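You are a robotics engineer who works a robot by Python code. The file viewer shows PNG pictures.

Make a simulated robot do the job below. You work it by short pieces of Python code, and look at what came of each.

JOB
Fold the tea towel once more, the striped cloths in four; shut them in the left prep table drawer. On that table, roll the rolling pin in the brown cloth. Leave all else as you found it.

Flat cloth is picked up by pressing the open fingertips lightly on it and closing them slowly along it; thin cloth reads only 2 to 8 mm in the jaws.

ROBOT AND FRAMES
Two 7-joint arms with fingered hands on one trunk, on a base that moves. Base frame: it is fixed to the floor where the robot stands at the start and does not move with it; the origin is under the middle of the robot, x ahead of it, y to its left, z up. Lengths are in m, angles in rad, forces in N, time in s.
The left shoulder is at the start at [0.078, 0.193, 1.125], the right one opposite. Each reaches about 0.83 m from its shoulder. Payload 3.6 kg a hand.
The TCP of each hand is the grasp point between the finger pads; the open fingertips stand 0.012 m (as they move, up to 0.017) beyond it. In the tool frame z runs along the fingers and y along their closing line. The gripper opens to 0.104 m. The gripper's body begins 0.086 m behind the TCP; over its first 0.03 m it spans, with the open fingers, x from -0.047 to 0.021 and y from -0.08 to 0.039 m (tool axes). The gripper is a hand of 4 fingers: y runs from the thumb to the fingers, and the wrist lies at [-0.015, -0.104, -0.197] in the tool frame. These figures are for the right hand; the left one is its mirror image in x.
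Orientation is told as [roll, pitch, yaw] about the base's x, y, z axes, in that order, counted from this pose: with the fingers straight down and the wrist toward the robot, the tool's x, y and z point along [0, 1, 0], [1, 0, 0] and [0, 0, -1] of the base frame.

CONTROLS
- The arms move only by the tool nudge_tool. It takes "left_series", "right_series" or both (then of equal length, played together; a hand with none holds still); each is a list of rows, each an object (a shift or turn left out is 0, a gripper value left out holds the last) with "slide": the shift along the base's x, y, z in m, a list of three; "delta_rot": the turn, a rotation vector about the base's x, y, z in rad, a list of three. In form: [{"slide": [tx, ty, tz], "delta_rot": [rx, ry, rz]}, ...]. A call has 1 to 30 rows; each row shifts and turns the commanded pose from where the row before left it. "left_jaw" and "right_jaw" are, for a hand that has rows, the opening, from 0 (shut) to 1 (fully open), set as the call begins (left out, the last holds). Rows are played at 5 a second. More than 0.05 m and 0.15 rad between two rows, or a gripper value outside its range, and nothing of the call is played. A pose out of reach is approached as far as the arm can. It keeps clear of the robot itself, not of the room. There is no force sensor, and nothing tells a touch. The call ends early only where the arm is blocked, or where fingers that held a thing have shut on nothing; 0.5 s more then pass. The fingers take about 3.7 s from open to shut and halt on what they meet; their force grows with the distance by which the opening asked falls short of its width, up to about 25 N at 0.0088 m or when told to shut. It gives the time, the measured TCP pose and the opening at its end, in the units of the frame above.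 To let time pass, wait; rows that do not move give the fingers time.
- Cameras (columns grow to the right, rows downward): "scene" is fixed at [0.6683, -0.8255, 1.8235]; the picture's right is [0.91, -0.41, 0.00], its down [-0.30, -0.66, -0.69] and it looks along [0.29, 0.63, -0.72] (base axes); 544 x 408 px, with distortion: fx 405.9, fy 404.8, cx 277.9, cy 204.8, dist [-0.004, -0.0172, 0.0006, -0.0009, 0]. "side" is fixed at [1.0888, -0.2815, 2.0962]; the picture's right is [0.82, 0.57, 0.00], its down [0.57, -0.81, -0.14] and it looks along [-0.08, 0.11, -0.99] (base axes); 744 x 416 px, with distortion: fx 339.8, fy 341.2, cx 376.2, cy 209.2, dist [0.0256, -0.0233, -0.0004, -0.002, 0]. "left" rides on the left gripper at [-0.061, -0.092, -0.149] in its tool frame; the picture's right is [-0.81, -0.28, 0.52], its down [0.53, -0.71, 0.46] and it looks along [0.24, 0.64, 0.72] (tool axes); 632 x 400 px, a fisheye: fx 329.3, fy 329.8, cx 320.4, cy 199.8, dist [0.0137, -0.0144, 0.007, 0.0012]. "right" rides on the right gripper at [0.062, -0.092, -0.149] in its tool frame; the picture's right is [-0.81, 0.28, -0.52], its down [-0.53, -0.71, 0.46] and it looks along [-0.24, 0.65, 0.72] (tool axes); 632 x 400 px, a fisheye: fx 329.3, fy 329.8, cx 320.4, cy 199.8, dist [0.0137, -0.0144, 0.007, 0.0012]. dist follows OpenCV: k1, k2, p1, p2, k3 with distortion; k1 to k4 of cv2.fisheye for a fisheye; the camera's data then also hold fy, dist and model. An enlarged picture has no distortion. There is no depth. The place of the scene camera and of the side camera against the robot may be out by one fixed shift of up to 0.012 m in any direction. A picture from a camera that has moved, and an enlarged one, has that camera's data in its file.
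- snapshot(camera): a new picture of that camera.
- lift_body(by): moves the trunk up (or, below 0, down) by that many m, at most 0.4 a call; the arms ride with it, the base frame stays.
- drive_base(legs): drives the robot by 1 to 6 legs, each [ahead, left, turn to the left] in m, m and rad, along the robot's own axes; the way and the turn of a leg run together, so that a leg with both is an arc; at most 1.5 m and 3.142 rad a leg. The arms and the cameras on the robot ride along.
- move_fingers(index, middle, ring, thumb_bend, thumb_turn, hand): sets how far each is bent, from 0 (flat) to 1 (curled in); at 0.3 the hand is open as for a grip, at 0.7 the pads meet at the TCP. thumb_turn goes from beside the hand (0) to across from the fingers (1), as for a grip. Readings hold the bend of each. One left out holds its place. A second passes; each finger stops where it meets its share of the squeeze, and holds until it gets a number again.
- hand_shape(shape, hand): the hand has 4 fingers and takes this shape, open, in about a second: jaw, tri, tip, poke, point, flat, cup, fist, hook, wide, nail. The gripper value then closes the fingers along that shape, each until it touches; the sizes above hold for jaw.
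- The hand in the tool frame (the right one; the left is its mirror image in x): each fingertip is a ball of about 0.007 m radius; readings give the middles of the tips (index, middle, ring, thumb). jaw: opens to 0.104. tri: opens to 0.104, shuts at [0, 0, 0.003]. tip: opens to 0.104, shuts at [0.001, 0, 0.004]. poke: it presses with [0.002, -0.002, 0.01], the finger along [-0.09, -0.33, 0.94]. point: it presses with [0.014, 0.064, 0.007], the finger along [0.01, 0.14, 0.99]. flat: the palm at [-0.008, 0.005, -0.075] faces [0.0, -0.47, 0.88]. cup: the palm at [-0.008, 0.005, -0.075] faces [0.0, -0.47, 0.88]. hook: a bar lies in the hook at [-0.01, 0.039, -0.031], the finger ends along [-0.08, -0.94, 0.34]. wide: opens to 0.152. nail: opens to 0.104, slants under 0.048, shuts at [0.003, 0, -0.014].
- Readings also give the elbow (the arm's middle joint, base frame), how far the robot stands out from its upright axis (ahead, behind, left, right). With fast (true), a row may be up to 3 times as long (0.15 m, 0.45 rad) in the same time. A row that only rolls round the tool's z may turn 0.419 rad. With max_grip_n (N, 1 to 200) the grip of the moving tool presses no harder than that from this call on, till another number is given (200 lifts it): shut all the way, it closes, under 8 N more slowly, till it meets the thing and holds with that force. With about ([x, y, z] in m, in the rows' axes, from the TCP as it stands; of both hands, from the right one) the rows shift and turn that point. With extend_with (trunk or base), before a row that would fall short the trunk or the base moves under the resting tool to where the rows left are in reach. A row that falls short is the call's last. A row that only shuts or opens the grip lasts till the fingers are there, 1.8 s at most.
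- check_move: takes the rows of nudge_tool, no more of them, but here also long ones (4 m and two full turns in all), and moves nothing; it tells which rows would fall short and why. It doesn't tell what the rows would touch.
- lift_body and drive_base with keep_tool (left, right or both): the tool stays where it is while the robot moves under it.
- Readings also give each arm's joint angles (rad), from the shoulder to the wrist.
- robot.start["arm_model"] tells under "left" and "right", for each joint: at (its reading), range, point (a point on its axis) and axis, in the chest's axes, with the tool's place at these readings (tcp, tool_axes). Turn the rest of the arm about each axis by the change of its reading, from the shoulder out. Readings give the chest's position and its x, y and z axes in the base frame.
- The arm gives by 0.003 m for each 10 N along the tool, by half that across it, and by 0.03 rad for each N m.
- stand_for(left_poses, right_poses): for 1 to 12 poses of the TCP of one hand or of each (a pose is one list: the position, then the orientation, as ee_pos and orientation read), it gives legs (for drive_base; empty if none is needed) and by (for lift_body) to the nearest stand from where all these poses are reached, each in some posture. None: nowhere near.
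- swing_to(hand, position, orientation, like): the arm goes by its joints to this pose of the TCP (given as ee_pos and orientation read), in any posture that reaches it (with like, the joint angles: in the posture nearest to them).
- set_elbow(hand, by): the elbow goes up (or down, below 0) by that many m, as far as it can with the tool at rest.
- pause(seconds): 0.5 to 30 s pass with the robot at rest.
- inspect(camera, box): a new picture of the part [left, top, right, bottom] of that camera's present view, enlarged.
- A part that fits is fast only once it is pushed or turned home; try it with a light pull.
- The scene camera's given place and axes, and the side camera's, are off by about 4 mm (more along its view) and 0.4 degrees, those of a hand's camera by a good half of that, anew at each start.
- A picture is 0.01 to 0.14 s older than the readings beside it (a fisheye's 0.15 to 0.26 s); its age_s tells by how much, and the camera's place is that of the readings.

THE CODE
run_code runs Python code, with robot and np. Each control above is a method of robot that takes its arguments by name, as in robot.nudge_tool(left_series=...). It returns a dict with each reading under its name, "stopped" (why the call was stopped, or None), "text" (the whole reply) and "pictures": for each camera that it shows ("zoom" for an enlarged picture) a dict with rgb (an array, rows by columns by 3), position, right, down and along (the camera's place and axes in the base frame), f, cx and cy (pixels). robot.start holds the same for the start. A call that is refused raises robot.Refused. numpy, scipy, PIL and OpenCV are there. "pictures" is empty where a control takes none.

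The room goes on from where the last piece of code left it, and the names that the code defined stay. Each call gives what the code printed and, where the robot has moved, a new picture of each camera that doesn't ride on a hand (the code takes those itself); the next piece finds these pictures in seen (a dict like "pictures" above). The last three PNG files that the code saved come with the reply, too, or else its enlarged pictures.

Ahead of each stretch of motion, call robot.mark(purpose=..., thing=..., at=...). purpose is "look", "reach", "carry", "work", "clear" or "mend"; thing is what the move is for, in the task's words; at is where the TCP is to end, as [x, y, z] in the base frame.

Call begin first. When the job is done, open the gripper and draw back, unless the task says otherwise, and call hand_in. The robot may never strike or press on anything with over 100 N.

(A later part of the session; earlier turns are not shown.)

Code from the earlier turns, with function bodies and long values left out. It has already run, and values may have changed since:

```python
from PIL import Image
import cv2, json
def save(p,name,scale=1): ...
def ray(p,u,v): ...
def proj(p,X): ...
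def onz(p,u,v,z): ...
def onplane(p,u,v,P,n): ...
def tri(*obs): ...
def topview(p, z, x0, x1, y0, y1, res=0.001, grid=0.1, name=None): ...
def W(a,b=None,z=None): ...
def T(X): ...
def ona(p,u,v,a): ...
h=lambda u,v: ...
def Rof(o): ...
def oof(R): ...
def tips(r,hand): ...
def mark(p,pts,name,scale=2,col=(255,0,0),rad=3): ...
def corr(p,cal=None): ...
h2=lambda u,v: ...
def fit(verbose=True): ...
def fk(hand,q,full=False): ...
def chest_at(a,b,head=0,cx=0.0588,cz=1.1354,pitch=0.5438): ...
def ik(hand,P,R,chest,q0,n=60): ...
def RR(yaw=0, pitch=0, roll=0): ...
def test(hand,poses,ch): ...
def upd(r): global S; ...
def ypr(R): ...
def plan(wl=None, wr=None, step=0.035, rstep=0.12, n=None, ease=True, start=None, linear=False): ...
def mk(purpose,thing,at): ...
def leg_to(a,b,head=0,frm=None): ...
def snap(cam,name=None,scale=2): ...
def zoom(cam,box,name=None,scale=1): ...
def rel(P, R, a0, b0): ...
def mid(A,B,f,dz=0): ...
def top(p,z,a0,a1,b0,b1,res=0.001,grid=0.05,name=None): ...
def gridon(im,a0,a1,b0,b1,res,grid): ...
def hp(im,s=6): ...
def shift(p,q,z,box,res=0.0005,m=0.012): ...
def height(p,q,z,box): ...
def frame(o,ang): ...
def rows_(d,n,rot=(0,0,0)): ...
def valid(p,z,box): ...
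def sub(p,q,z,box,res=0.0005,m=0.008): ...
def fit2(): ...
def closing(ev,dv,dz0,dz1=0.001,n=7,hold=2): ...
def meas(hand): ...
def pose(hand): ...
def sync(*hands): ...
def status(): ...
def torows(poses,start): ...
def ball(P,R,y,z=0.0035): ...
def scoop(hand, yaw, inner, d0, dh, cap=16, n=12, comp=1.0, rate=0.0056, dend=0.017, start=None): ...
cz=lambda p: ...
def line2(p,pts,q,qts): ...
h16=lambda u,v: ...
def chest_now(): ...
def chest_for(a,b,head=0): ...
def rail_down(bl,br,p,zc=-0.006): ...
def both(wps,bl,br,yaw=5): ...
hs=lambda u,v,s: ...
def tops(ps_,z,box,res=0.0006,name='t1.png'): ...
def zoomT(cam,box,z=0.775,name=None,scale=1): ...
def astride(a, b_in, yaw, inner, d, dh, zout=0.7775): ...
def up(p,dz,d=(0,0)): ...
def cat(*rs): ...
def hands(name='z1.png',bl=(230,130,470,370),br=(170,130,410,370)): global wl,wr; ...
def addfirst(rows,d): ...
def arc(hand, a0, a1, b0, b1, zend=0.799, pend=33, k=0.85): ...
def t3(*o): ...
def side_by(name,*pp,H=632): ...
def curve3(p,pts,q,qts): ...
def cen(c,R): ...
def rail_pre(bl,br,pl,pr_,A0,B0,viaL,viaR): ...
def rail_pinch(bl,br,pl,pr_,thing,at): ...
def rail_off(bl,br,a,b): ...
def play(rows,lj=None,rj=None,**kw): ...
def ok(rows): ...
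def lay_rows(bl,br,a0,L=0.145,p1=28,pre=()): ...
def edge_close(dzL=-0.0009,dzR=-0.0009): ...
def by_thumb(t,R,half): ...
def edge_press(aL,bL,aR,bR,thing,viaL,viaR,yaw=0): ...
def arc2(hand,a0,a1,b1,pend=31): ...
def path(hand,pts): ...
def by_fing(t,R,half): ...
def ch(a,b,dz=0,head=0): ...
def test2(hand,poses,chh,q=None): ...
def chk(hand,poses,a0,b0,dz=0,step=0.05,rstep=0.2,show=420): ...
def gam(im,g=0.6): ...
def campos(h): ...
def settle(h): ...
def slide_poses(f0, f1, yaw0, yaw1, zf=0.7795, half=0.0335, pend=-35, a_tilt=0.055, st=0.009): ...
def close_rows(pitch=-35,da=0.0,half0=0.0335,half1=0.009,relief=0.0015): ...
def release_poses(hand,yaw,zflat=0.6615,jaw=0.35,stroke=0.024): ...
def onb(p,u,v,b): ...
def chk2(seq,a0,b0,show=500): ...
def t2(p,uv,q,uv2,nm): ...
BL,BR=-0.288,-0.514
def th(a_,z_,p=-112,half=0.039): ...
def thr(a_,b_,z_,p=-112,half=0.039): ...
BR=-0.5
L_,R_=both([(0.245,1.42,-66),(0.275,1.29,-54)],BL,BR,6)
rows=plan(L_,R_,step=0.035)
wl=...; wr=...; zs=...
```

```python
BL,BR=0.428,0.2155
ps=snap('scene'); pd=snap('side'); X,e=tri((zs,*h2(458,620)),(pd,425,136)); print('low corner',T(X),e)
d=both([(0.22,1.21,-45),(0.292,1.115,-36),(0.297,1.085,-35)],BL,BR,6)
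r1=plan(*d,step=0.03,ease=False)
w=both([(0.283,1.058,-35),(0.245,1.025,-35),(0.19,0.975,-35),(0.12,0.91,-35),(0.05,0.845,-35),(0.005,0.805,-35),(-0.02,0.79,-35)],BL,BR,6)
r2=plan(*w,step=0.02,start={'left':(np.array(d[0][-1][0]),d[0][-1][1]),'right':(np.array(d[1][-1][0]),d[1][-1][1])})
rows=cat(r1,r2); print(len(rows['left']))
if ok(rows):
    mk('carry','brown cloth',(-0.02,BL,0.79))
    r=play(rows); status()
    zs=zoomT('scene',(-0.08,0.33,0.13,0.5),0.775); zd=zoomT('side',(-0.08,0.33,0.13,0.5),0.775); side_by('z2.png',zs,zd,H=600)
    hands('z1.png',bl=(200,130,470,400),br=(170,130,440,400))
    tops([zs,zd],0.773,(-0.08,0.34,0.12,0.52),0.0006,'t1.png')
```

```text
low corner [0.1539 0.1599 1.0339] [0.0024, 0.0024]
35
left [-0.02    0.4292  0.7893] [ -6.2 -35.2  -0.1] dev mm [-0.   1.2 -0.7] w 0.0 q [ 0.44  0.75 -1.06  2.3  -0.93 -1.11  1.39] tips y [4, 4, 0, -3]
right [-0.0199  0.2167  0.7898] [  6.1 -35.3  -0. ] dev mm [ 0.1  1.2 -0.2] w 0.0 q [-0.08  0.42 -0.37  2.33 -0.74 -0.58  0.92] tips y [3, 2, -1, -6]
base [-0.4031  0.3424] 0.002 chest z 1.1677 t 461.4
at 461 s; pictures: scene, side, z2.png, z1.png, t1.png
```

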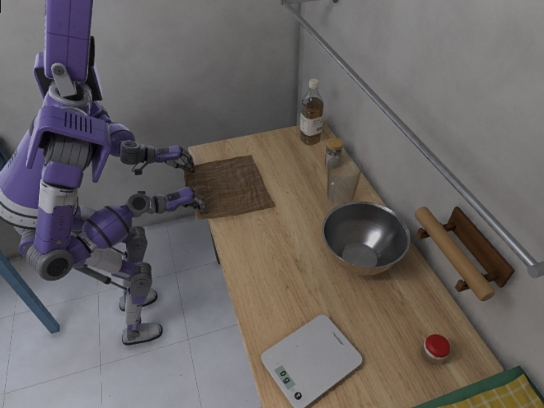

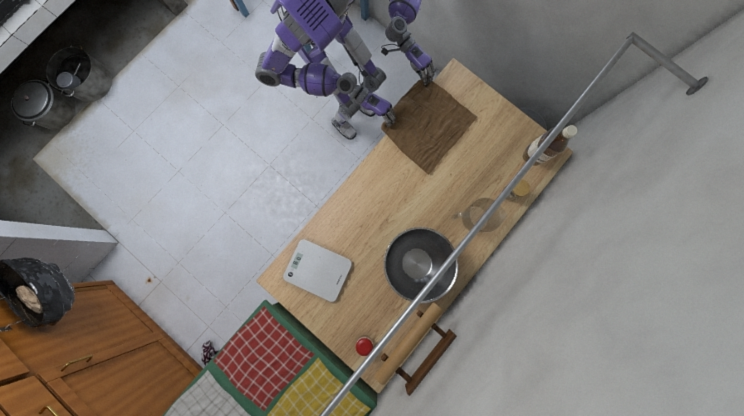

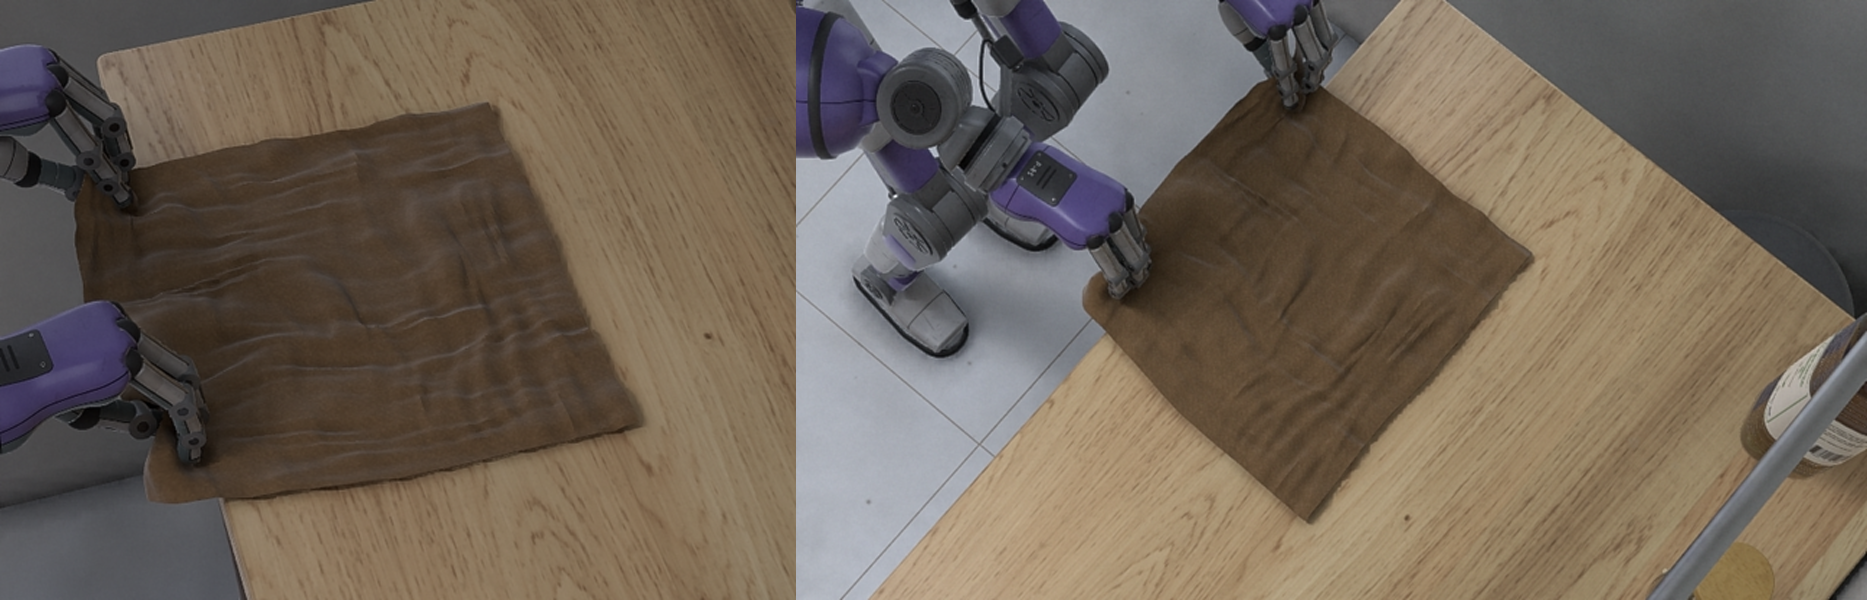

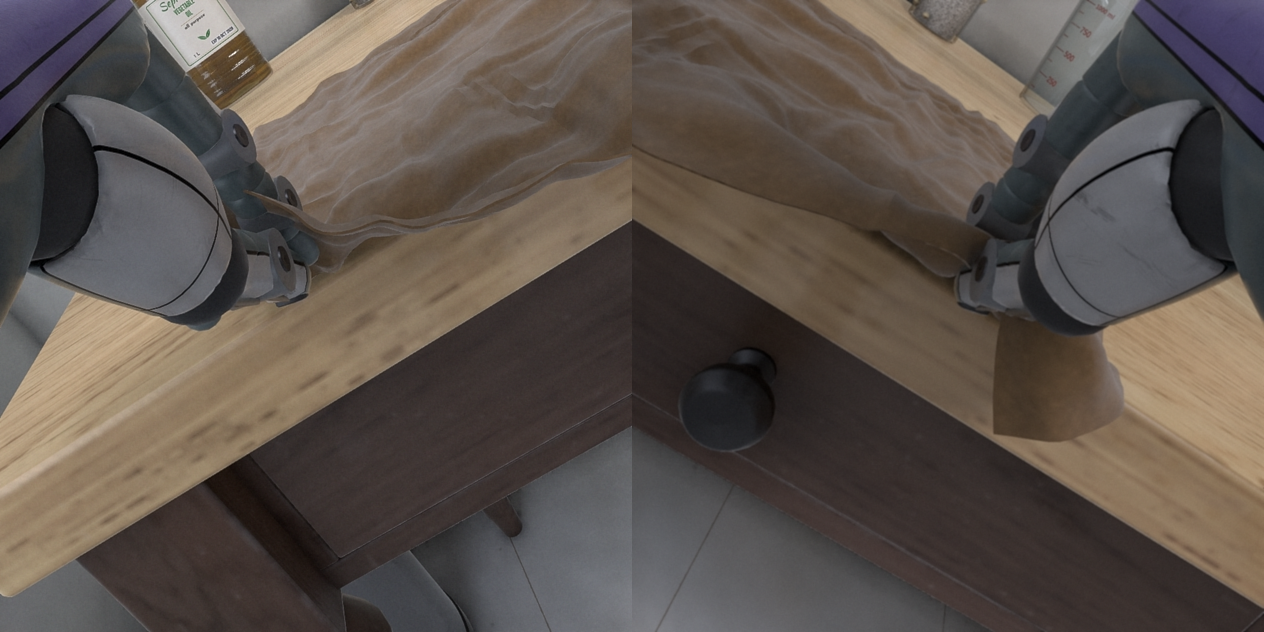

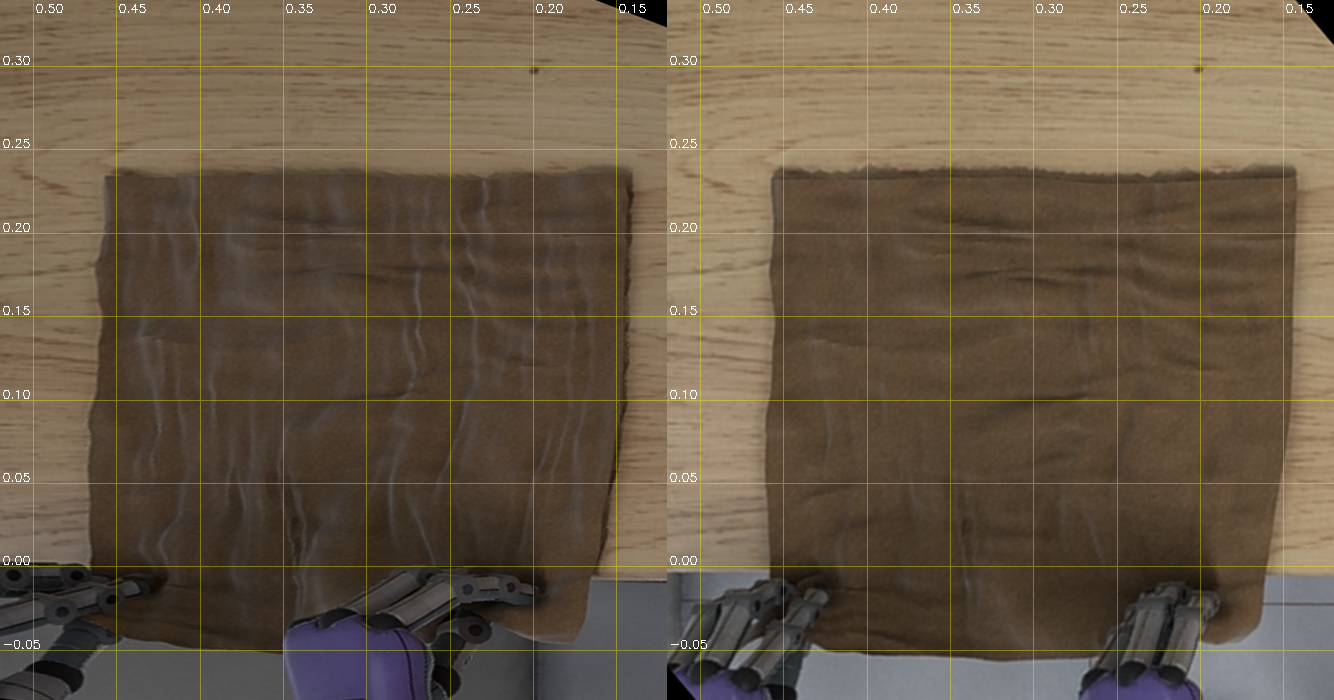

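```python
mk('clear','brown cloth',(-0.075,BL,0.80))
rl=rows_((0.004,0,-0.002),3)+rows_((-0.002,0,-0.005),3)+rows_((-0.024,0,0.004),2)+rows_((-0.024,0,0.012),2)
if ok({'left':rl,'right':rl}):
    r=play({'left':rl,'right':rl},lj=0.6,rj=0.6); status()
    hands('z1.png',bl=(200,130,470,400),br=(170,130,440,400))
    zs=zoomT('scene',(-0.08,0.33,0.13,0.5),0.775); zd=zoomT('side',(-0.08,0.33,0.13,0.5),0.775)
    tops([zs,zd],0.773,(-0.08,0.34,0.12,0.52),0.0006,'t1.png')
    PA=zoom('scene',(405,195,525,310)); PB=zoom('side',(345,295,465,400)); side_by('z2.png',PA,PB,H=600)
```

```text
left [-0.0659  0.4291  0.7984] [ -6.2 -35.1  -0.1] dev mm [ 0.1  1.1 -0.6] w 0.0648 q [ 0.34  0.79 -1.12  2.39 -1.06 -1.18  1.4 ] tips y [39, 38, 39, -39]
right [-0.0659  0.2164  0.7992] [  6.1 -35.2  -0.1] dev mm [0.1 0.9 0.2] w 0.0617 q [-0.27  0.39 -0.34  2.42 -0.87 -0.51  0.96] tips y [37, 38, 39, -39]
base [-0.4031  0.3424] 0.002 chest z 1.1673 t 463.9
at 465 s; pictures: scene, side, z1.png, t1.png, z2.png
```

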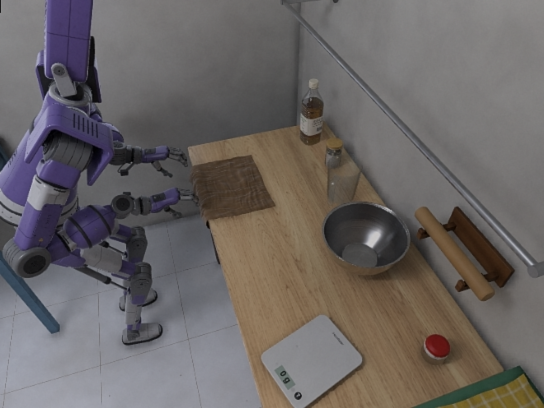

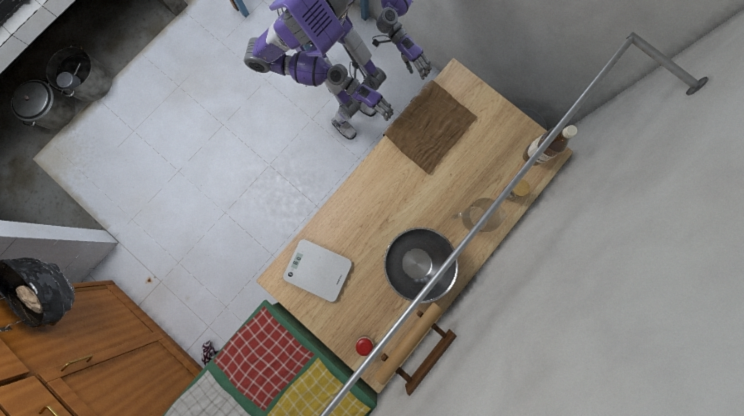

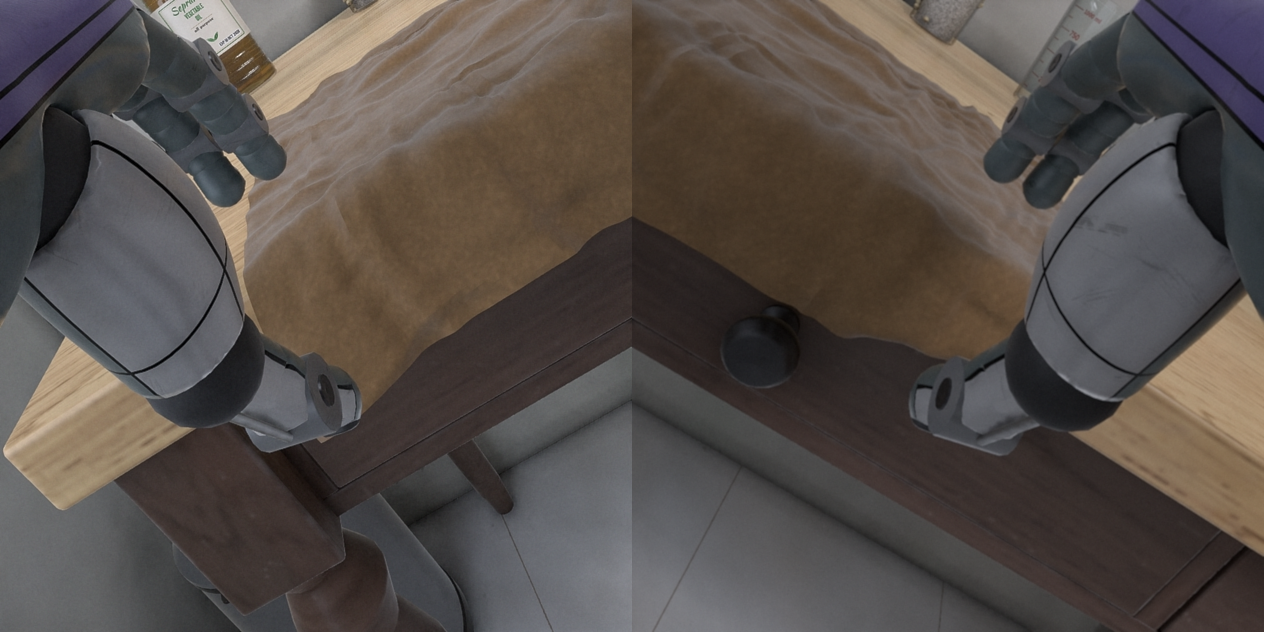

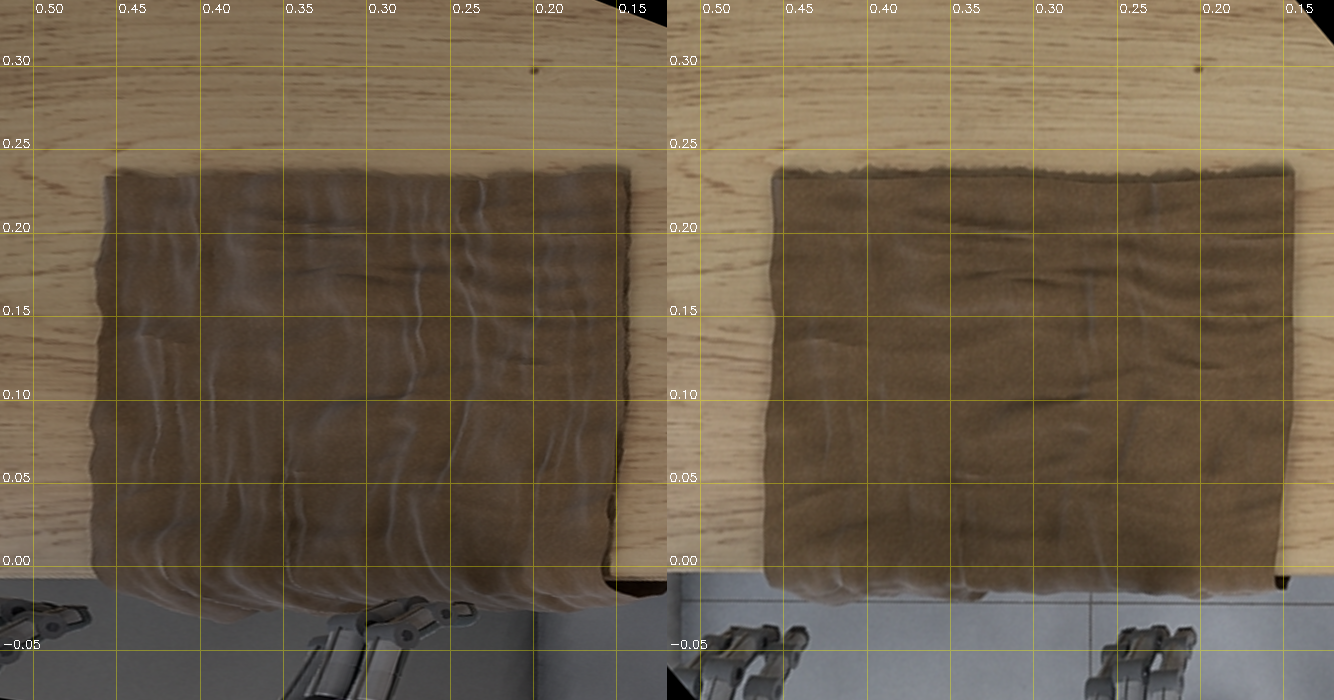

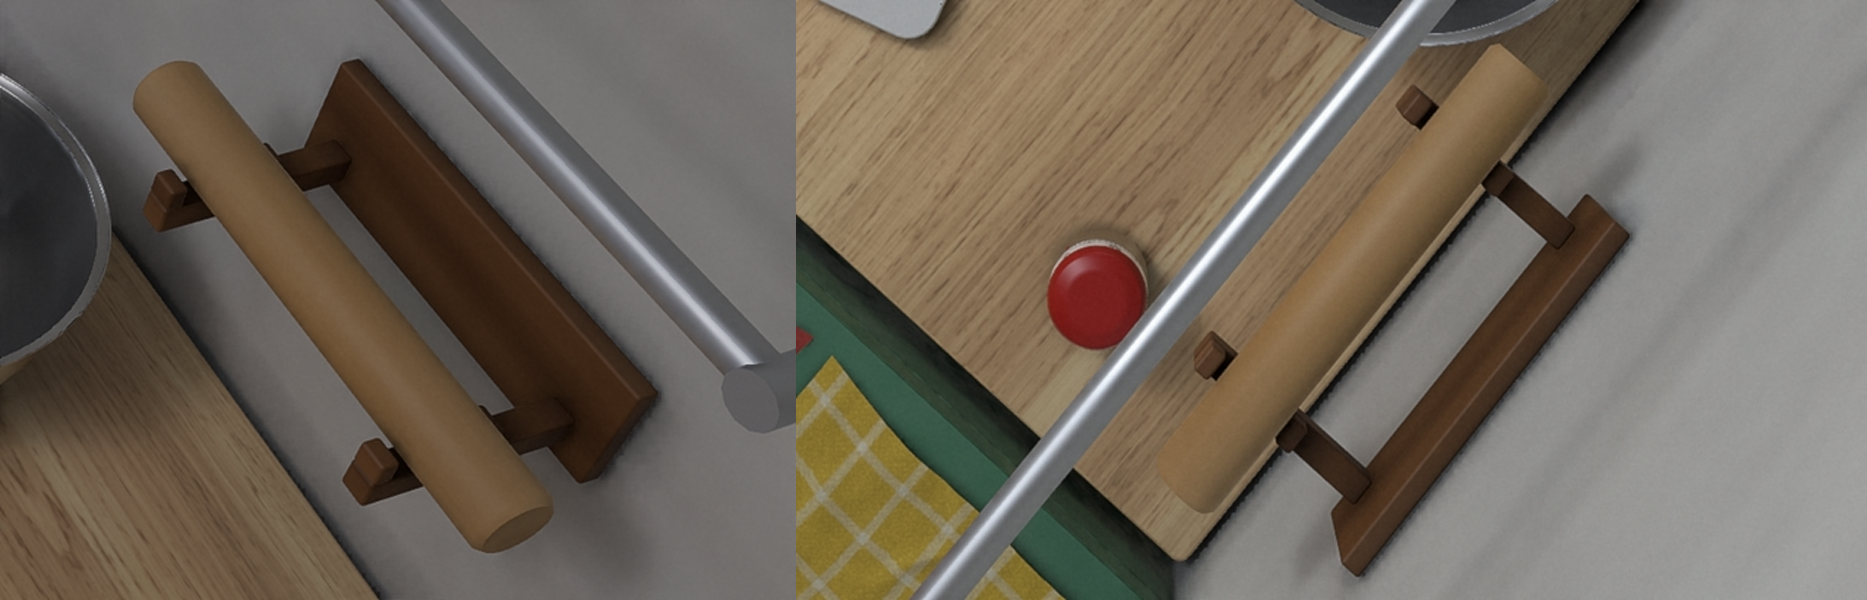

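```python
for uv in [(362,412),(425,350),(480,322),(560,268),(625,222)]: print('L',np.round(ona(wl,*uv,-0.02),3))
for uv in [(5,220),(100,275),(170,312),(215,338),(330,360)]: print('R',np.round(ona(wr,*uv,-0.02),3))
print(PA['rgb'].shape,PB['rgb'].shape); sa=600/PA['rgb'].shape[0]; sb=600/PB['rgb'].shape[0]
def plane(p,uv1,uv2):
    o,d1=ray(p,*uv1); _,d2=ray(p,*uv2); n=np.cross(d1,d2); return o,n/np.linalg.norm(n)
eA=[plane(PA,hs(137,113,sa),hs(470,543,sa)),plane(PA,hs(197,66,sa),hs(549,502,sa))]
eB=[plane(PB,hs(1487-796,50,sb),hs(1160-796,458,sb)),plane(PB,hs(1546-796,100,sb),hs(1219-796,508,sb))]
# axis = (a,z) at two b's, radius r: signed distance +-r to the four tangent planes
from scipy.optimize import least_squares
def res(x):
    out=[]
    for b_,(a_,z_) in ((-0.24,x[0:2]),(-0.50,x[2:4])):
        for o,n in eA+eB: out.append(abs((W(a_,b_,z_)-o)@n)-x[4])
    return out
f=least_squares(res,[0.527,1.023,0.527,1.023,0.02]); print(np.round(f.x,4),np.round(f.fun,4))
print('end face',ona(PA,*hs(514,529,sa),f.x[2]),T(onz(PA,*hs(514,529,sa),f.x[3])))
print('ends side',T(onz(PB,*hs(1522-796,66,sb),f.x[1])),T(onz(PB,*hs(1182-796,497,sb),f.x[3])))
```

```text
L [-0.02   0.453  0.707]
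L [-0.02   0.417  0.716]
L [-0.02   0.394  0.714]
L [-0.02   0.358  0.715]
L [-0.02   0.329  0.718]
R [-0.02   0.318  0.72 ]
R [-0.02   0.279  0.721]
R [-0.02   0.25   0.724]
R [-0.02   0.23   0.724]
R [-0.02   0.189  0.742]
(410, 544, 3) (417, 744, 3)
[0.5251 1.0222 0.5266 1.0175 0.0191] [ 0.     -0.      0.0005  0.0005 -0.0007 -0.0006  0.0001  0.0001]
end face [ 0.5266 -0.5051  1.0173] [ 0.5265 -0.5052  1.0175]
ends side [ 0.5245 -0.2281  1.0222] [ 0.5282 -0.5129  1.0175]
at 465 s; pictures: none, as the robot has not moved
```

```python
hf=0.039
def ff(a_,z_,p=6): return by_fing((a_,0.385,z_),RR(-3,p),hf),by_fing((a_,0.218,z_),RR(3,p),hf)
w0=both([(-0.04,0.84,-28),(0.08,0.86,-10)],0.41,0.217,5)
ws=[ff(0.21,0.81),ff(0.215,0.7768)]
r1=plan(w0[0]+[w[0] for w in ws],w0[1]+[w[1] for w in ws],step=0.03)
mk('work','brown cloth',ff(0.25,0.7768)[0][0])
if ok(r1):
    r=play(r1); status()
    if not r['stopped']:
        rl=rows_((0.003,0,0),1)+rows_((0.03,0,0),4)+rows_((0.003,0,0),1)
        r=play({'left':rl,'right':rl}); status()
    zs=zoomT('scene',(-0.08,0.33,0.13,0.5),0.775); zd=zoomT('side',(-0.08,0.33,0.13,0.5),0.775); side_by('z2.png',zs,zd,H=600)
    tops([zs,zd],0.773,(-0.08,0.34,0.12,0.52),0.0006,'t1.png')
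```

```text
NOT OK 13 left hand would fall short: row 3 (row 3: joint 4 at its end (1 is at the shoulder); short by 0.007 m and 0.017 rad; another posture of the arm reaches the last pose; with extend_with the robot looks for a place from which the rows are in reach)
right hand would fall short: row 2, 3, 4 (row 2: joint 4 at its end (1 is at the shoulder); short by 0.007 m and 0.017 rad; another posture of the arm reaches the last pose; with extend_with the robot looks for a place from which the rows are in reach)
left fingertips at the last pose, as now bent (base frame): [[1.076, 0.338, 0.776], [1.077, 0.355, 0.776], [1.081, 0.37, 0.78], [1.0, 0.355, 0.785]]
right fingertips at the last pose, as now bent (base
at 465 s; pictures: scene, side
```

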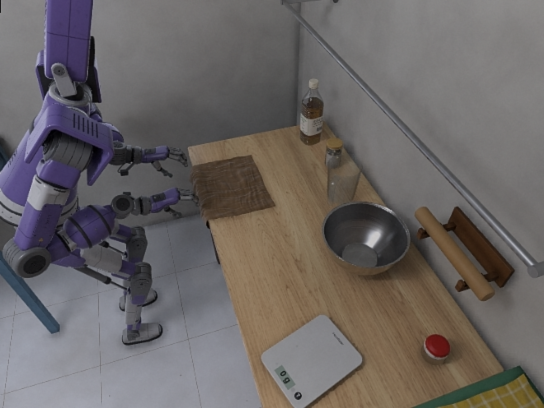

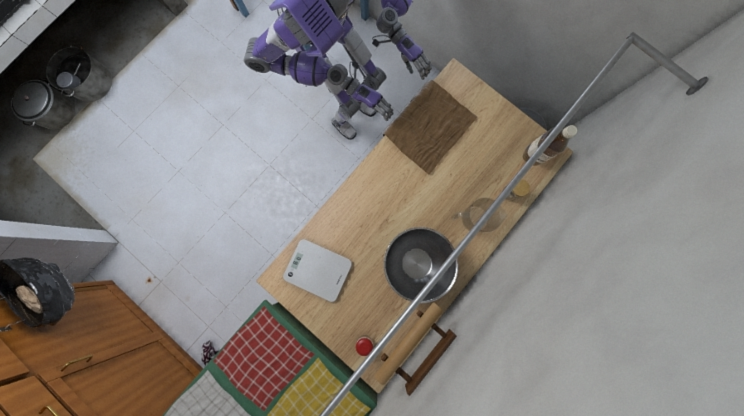

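```python
import inspect as _i
status()
ps=snap('scene'); pd=snap('side')
```

```text
left [-0.0659  0.4291  0.7984] [ -6.2 -35.1  -0.1] dev mm [ 0.1  1.1 -0.6] w 0.0648 q [ 0.34  0.79 -1.12  2.39 -1.06 -1.18  1.4 ] tips y [39, 38, 39, -39]
right [-0.0659  0.2164  0.7992] [  6.1 -35.2  -0.1] dev mm [0.1 0.9 0.2] w 0.0617 q [-0.27  0.39 -0.34  2.42 -0.87 -0.51  0.96] tips y [37, 38, 39, -39]
base [-0.4031  0.3424] 0.002 chest z 1.1673 t 463.9
at 465 s; pictures: none, as the robot has not moved
```

```python
Image.fromarray(np.hstack([np.array(Image.fromarray(ps['rgb']).resize((816,612))),np.array(Image.fromarray(pd['rgb']).resize((1094,612)))])).save('o.png')
z1=zoomT('scene',(-0.1,0.45,0.05,0.55),0.775,'z2.png')
print(hf, ff(0.215,0.7768))
for first in [(-0.03,0.815,-15),(-0.02,0.82,-20),(-0.035,0.81,-20)]:
    L,Rr=both([first,(0.08,0.83,-3)],0.40,0.217,4)
    l1,r1=ff(0.215,0.80); l2,r2=ff(0.215,0.7768)
    rows=plan(L+[l1,l2],Rr+[r1,r2])
    print(first,len(rows['left']),ok(rows))
```

```text
0.039 ((array([0.1767, 0.387 , 0.7849]), array([[ 0.1508,  0.9832, -0.1033],
       [ 0.9886, -0.15  ,  0.0158],
       [ 0.    , -0.1045, -0.9945]])), (array([0.1767, 0.216 , 0.7849]), array([[ 0.0466,  0.9934, -0.1044],
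       [ 0.9989, -0.0464,  0.0049],
       [ 0.    , -0.1045, -0.9945]])))
NOT OK 13 right hand would fall short: row 3, 4 (row 3: joint 4 at its end (1 is at the shoulder); short by 0.005 m and 0.052 rad; another posture of the arm reaches the last pose; with extend_with the robot looks for a place from which the rows are in reach)
left fingertips at the last pose, as now bent (base frame): [[1.076, 0.338, 0.776], [1.077, 0.355, 0.776], [1.081, 0.37, 0.78], [1.0, 0.355, 0.785]]
right fingertips at the last pose, as now bent (base frame): [[1.059, 0.183, 0.776], [1.059, 0.166, 0.777], [1.059, 0.149, 0.78], [0.983, 0.181, 0.785]]
(-0.03, 0.815, -15) 13 False
(-0.02, 0.82, -20) 12 True
(-0.035, 0.81, -20) 12 True
at 465 s; pictures: scene, side, o.png, z2.png
```

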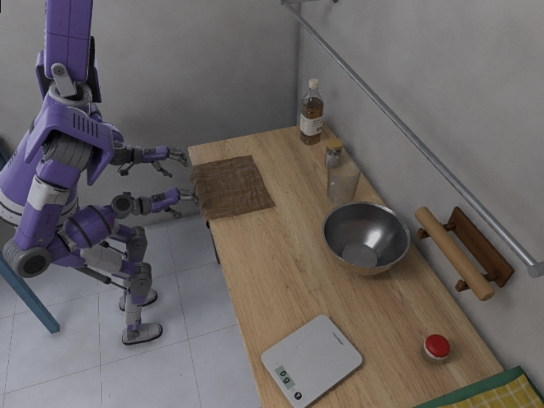

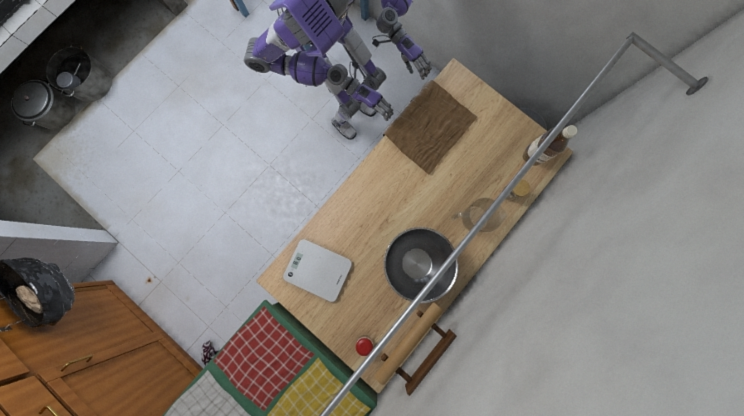

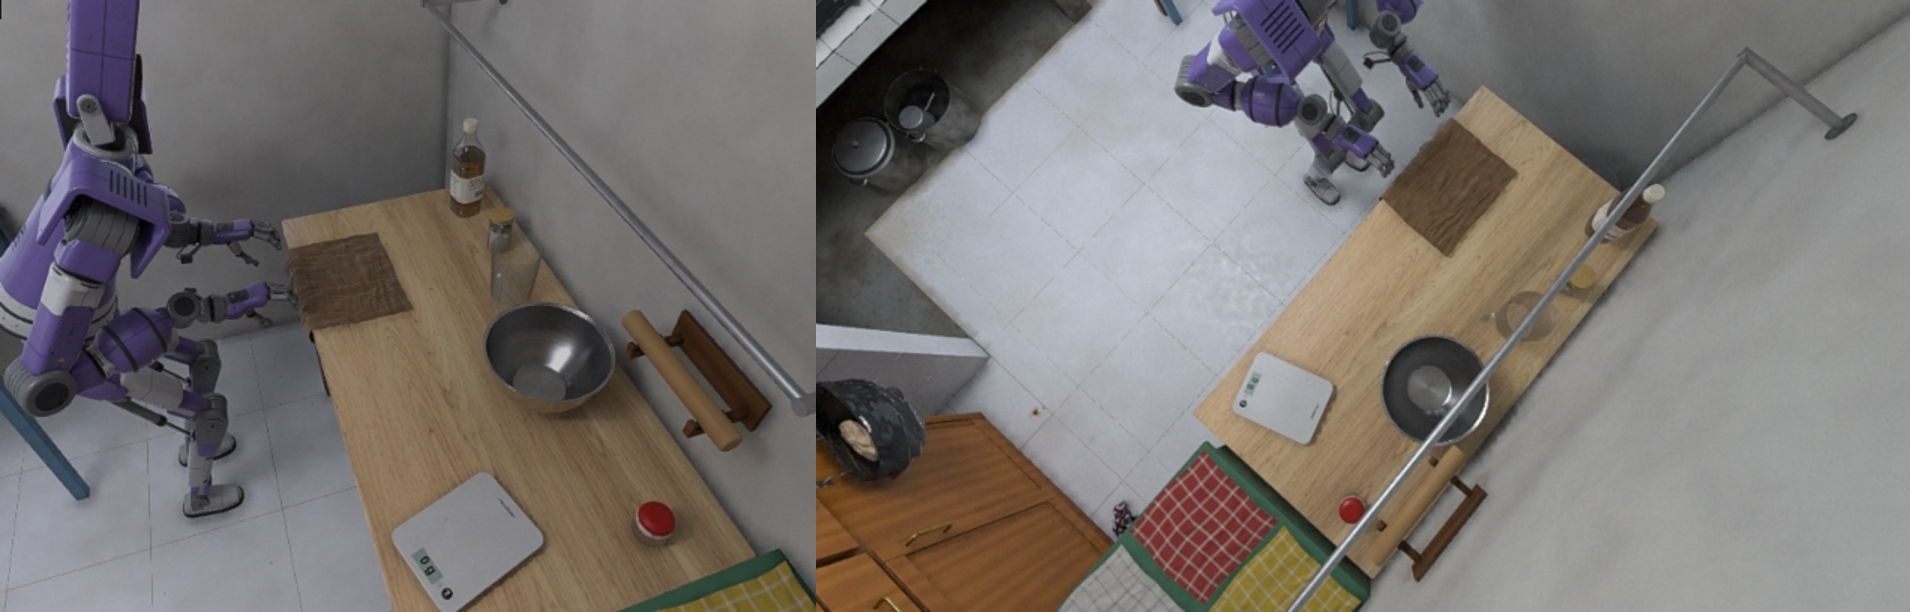

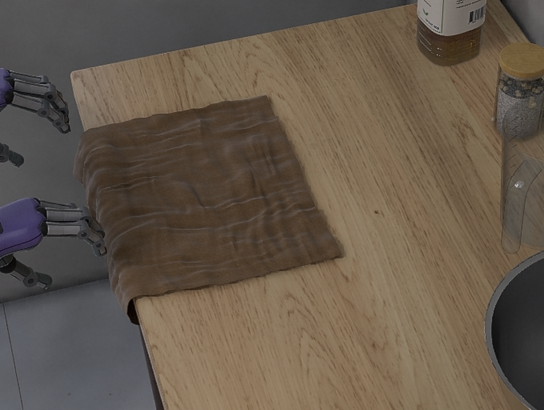

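```python
L,Rr=both([(-0.02,0.82,-20),(0.08,0.83,-3)],0.40,0.217,4)
l1,r1=ff(0.213,0.797); l2,r2=ff(0.215,0.7768)
rows=plan(L+[l1,l2],Rr+[r1,r2])
mk('reach','brown cloth',r2[0])
if ok(rows):
    r=play(rows)
    l3,r3=ff(0.249,0.7768)
    mk('work','brown cloth',r3[0])
    r=play(plan([l3],[r3],step=0.008))
status()
ps=snap('scene'); pd=snap('side')
z1=zoomT('scene',(-0.1,0.45,0.05,0.55),0.775,'z2.png'); z2=zoomT('side',(-0.1,0.45,0.05,0.55),0.775,'z3.png')
tops([z1,z2],0.773,(-0.08,0.40,0.08,0.52),0.0007)
```

```text
left [0.2108 0.3882 0.786 ] [-3.2  5.8 -0.2] dev mm [0.1 1.2 1.1] w 0.0648 q [ 1.24  0.18 -0.72  1.36  0.29 -1.38  0.6 ] tips y [39, 38, 39, -39]
right [0.21   0.217  0.7858] [ 3.   5.8 -0.2] dev mm [-0.7  1.   0.9] w 0.0617 q [ 1.1   0.21 -0.41  1.45  0.23 -1.41  0.33] tips y [39, 38, 39, -39]
base [-0.4031  0.3424] 0.002 chest z 1.1681 t 469.7
at 470 s; pictures: scene, side, z2.png, z3.png, t1.png
```

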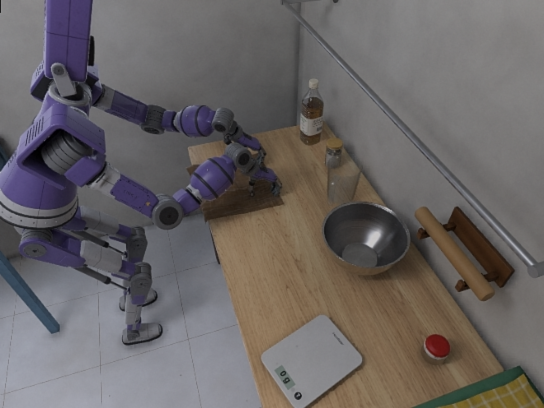

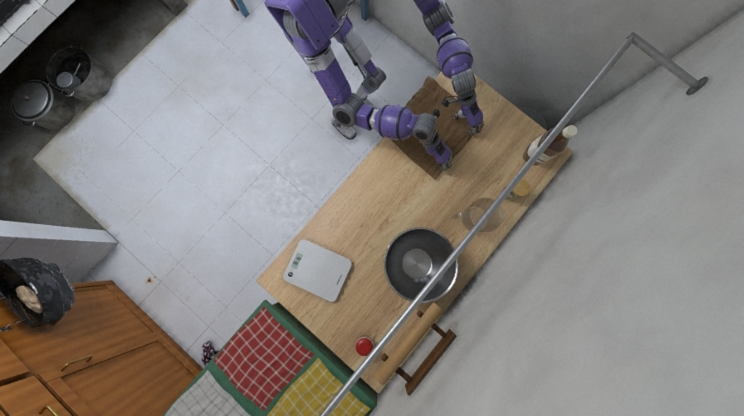

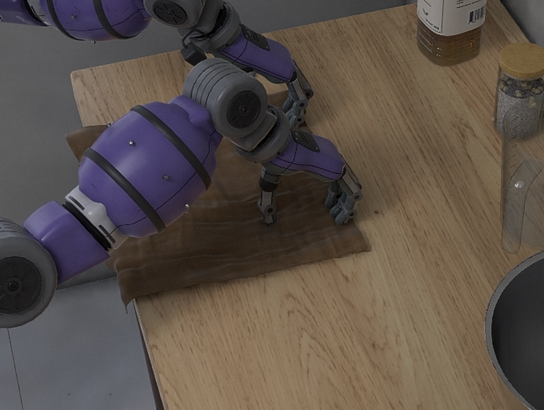

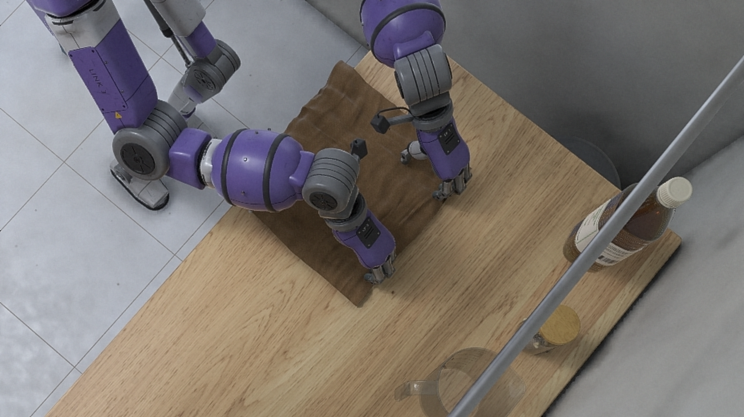

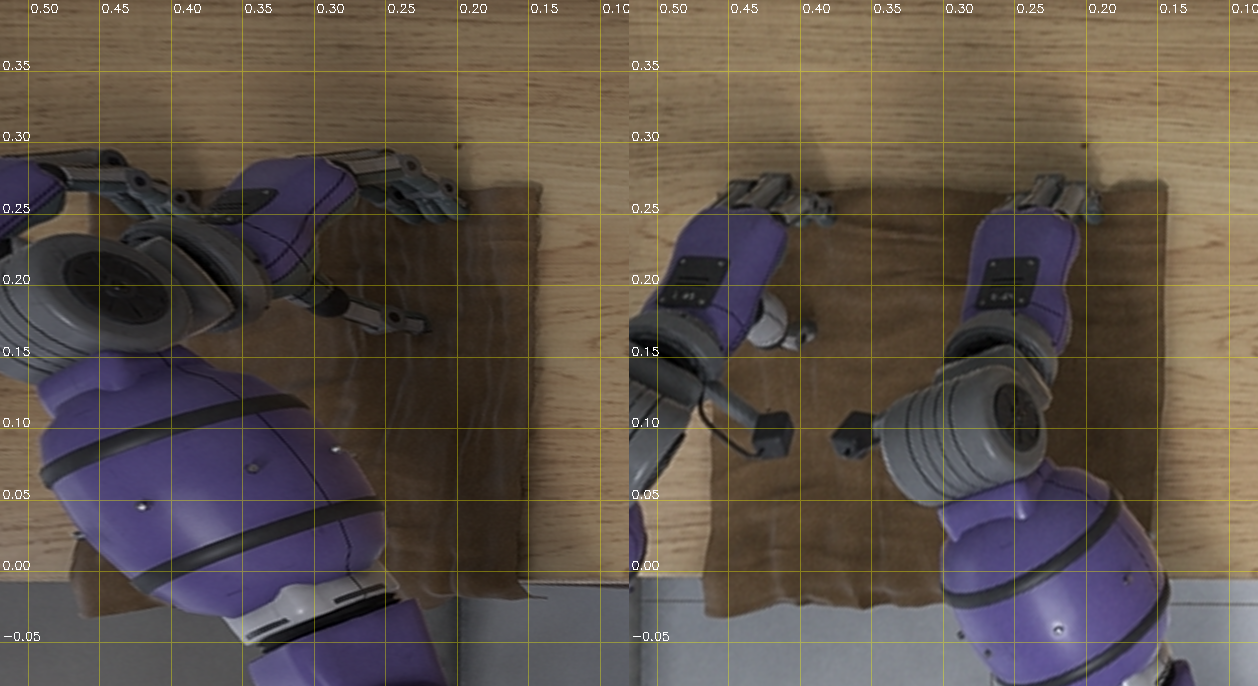

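```python
zp=zoomT('scene',(0.42,0.63,-0.56,-0.18),1.02,'z2.png'); zq=zoomT('side',(0.42,0.63,-0.56,-0.18),1.02,'z3.png')
for a0,b0 in [(-0.27,-0.08),(-0.28,-0.12),(-0.27,-0.02)]:
    print(a0,b0)
    test2('right',[((0.41,-0.369,1.10),RR(0,-40)),((0.527,-0.369,1.018),RR(0,-40)),((0.52,-0.369,1.07),RR(0,-40)),((0.36,-0.30,1.05),RR(0,-25))],ch(a0,b0,0))
```

```text
-0.27 -0.08
   right [ 0.41 -0.37  1.1 ] [ -0. -40.  -0.] err 0.000 marg 0.70 [ 1.24  0.58 -0.14  1.82  0.42 -1.11  0.28] [ 0.   -0.44  0.98] wrist [ 0.2  -0.37  1.18]
   right [ 0.53 -0.37  1.02] [ -0. -40.  -0.] err 0.000 marg 0.84 [ 1.42  0.44 -0.31  1.18  0.4  -0.66  0.15] [ 0.05 -0.4   1.01] wrist [ 0.32 -0.37  1.1 ]
   right [ 0.52 -0.37  1.07] [ -0. -40.  -0.] err 0.000 marg 0.88 [ 1.49  0.47 -0.33  1.25  0.43 -0.78  0.19] [ 0.05 -0.41  1.03] wrist [ 0.31 -0.37  1.15]
   right [ 0.36 -0.3   1.05] [  0. -25.  -0.] err 0.000 marg 0.55 [ 1.34  0.72 -0.48  1.97  0.48 -1.39  0.62] [ 0.   -0.47  1.01] wrist [ 0.18 -0.3   1.18]
-0.28 -0.12
   right [ 0.41 -0.37  1.1 ] [ -0. -40.  -0.] err 0.000 marg 0.70 [ 1.29  0.51 -0.22  1.81  0.32 -1.14  0.34] [ 0.01 -0.46  0.98] wrist [ 0.2  -0.37  1.18]
   right [ 0.53 -0.37  1.02] [ -0. -40.  -0.] err 0.000 marg 0.78 [ 1.45  0.38 -0.38  1.16  0.29 -0.66  0.27] [ 0.05 -0.42  1.01] wrist [ 0.32 -0.37  1.1 ]
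   right [ 0.52 -0.37  1.07] [ -0. -40.  -0.] err 0.000 marg 0.82 [ 1.53  0.42 -0.41  1.23  0.33 -0.78  0.3 ] [ 0.06 -0.43  1.03] wrist [ 0.31 -0.37  1.15]
   right [ 0.36 -0.3   1.05] [  0. -25.  -0.] err 0.000 marg 0.58 [ 1.41  0.63 -0.57  1.93  0.41 -1.43  0.68] [ 0.02 -0.48  1.02] wrist [ 0.18 -0.3   1.18]
-0.27 -0.02
   right [ 0.41 -0.37  1.1 ] [ -0. -40.  -0.] err 0.000 marg 0.79 [ 1.22  0.66 -0.04  1.72  0.58 -1.04  0.15] [-0.01 -0.4   0.99] wrist [ 0.2  -0.37  1.18]
   right [ 0.53 -0.37  1.02] [ -0. -40.  -0.] err 0.000 marg 0.90 [ 1.44  0.5  -0.24  1.06  0.62 -0.61 -0.09] [ 0.04 -0.35  1.02] wrist [ 0.32 -0.37  1.1 ]
   right [ 0.52 -0.37  1.07] [ -0. -40.  -0.] err 0.000 marg 0.93 [ 1.51  0.53 -0.25  1.13  0.6  -0.73 -0.03] [ 0.05 -0.36  1.04] wrist [ 0.31 -0.37  1.15]
   right [ 0.36 -0.3   1.05] [  0. -25.  -0.] err 0.000 marg 0.59 [ 1.26  0.81 -0.34  1.92  0.6  -1.3   0.5 ] [-0.02 -0.43  1.02] wrist [ 0.18 -0.3   1.18]
at 470 s; pictures: z2.png, z3.png
```

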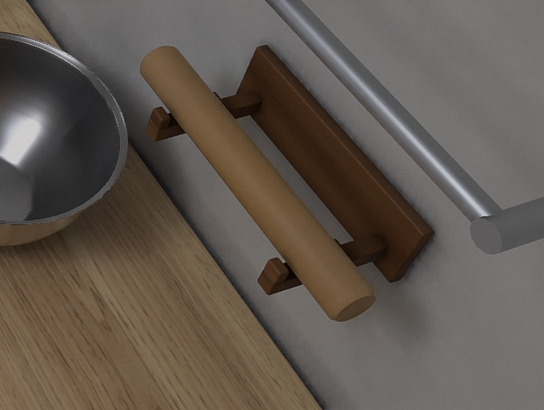

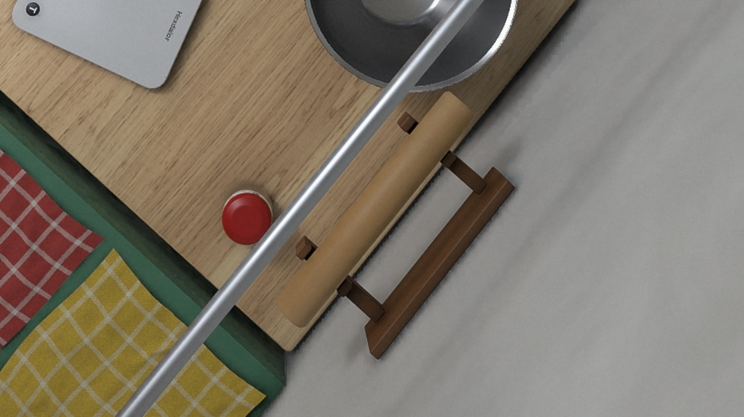

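```python
A0,B0=-0.27,-0.04
pre=rel((0.41,-0.369,1.10),RR(0,-40),A0,B0); print(pre[0])
pl=pose('left'); pr=pose('right')
rows=plan([up(pl,0.025),((0.17,0.42,0.86),RR(-3,-4)),((0.11,0.46,0.89),RR(-3,-15))],[up(pr,0.025),((0.225,0.15,0.93),RR(2,-12)),pre],step=0.042)
mk('reach','rolling pin',(0.527,-0.369,1.018))
if ok(rows):
    r=play(rows,rj=0.7)
    if not r.get('stopped'):
        r=upd(robot.drive_base(legs=[leg_to(A0,B0)])); sync(); print(r['text'][:200])
status()
wr=snap('right'); save(wr['rgb'],'z1.png') if False else Image.fromarray(wr['rgb']).resize((1264,800)).save('z1.png')
```

```text
[0.2775 0.0148 1.1   ]
clock: 476.6
left_ee_pos: [1.0766, 0.0327, 0.8896]
left_orientation: [0.0, -0.262, -0.152]
left_width: 0.0648
left_shape: jaw
left_bend: [0.46, 0.46, 0.46, 0.44, 0.99]
left_fingertips: [[-0.0059, 0.03
left [0.2457 0.0769 0.8896] [ -3. -15.   0.] dev mm [0. 0. 0.] w 0.0648 q [ 0.92  0.56 -0.61  2.25  0.14 -1.5   0.76] tips y [39, 38, 39, -39]
right [ 0.4139 -0.3688  1.0991] [  0.2 -40.    0.1] dev mm [0. 0. 0.] w 0.0728 q [ 1.22  0.55  0.01  1.76  0.5  -1.11  0.1 ] tips y [44, 44, 44, -44]
base [-0.2636 -0.0419] 0.005 chest z 1.168 t 476.6
at 477 s; pictures: scene, side, z1.png
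```

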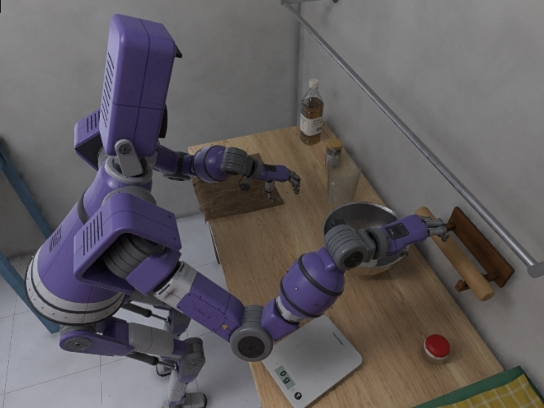

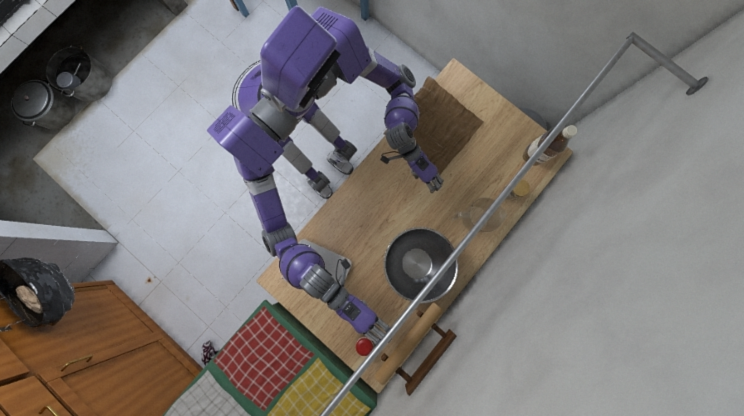

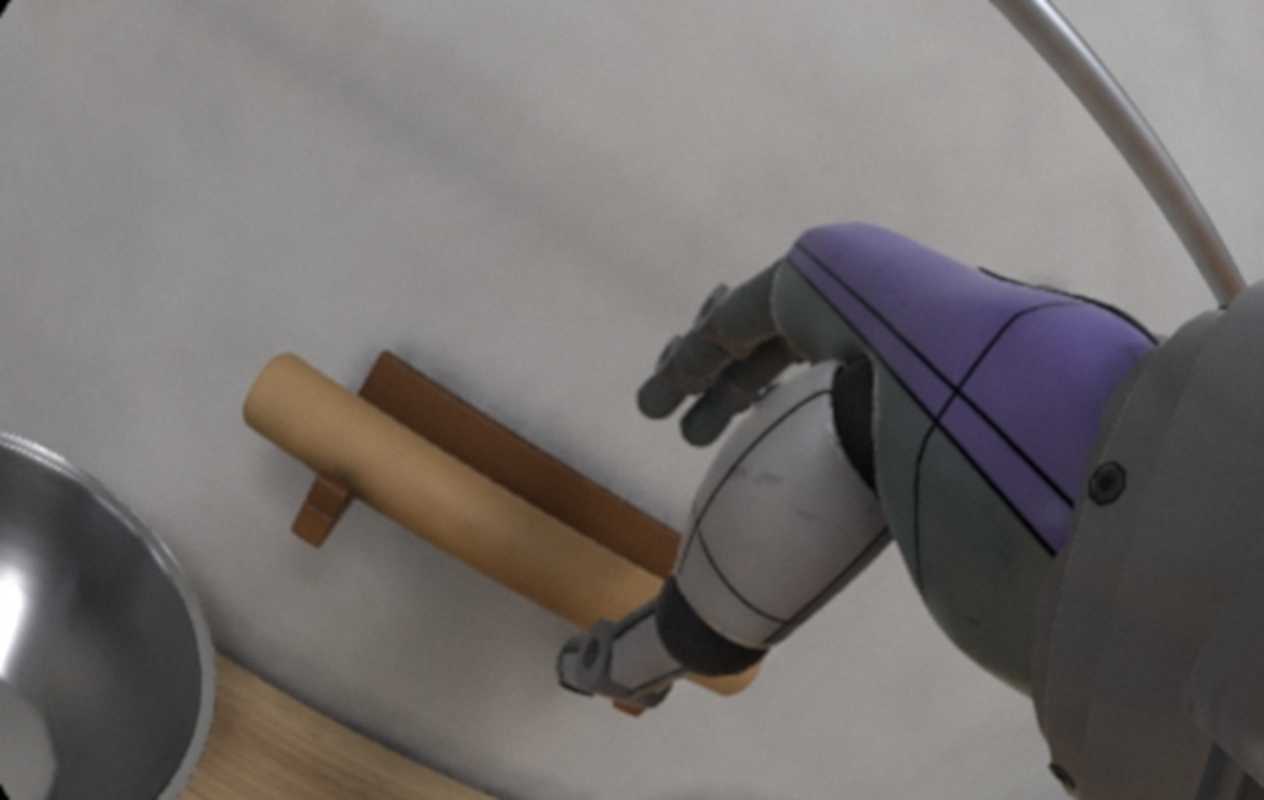

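```python
def drawpin(p,a,z,b0,b1,r=0.019,name=None,sc=2,a1=None,z1=None):
    im=np.array(Image.fromarray(p['rgb']).resize((p['rgb'].shape[1]*sc,p['rgb'].shape[0]*sc),Image.BICUBIC))
    th=np.linspace(0,2*np.pi,40)
    for s in (0,0.5,1):
        b=b0+(b1-b0)*s; aa=a+((a1 or a)-a)*s; zz=z+((z1 or z)-z)*s
        uv=proj(p,W(np.stack([aa+r*np.cos(th),np.full(40,b),zz+r*np.sin(th)],1)))
        for u,v in uv: cv2.circle(im,(int((u+0.5)*sc),int((v+0.5)*sc)),1,(0,255,0),-1)
    if name: Image.fromarray(im).save(name)
    return im
wz=zoom('right',(100,120,420,400))
drawpin(wz,0.526,1.020,-0.507,-0.230,name='z1.png')
ps=snap('scene'); pd=snap('side')
zp=zoomT('scene',(0.42,0.63,-0.56,-0.18),1.02); zq=zoomT('side',(0.42,0.63,-0.56,-0.18),1.02)
Image.fromarray(np.hstack([drawpin(zp,0.526,1.020,-0.507,-0.230,sc=1)[:408],drawpin(zq,0.526,1.020,-0.507,-0.230,sc=1)[:408]])).save('z2.png')
```

```text
at 477 s; pictures: z1.png, z2.png
```

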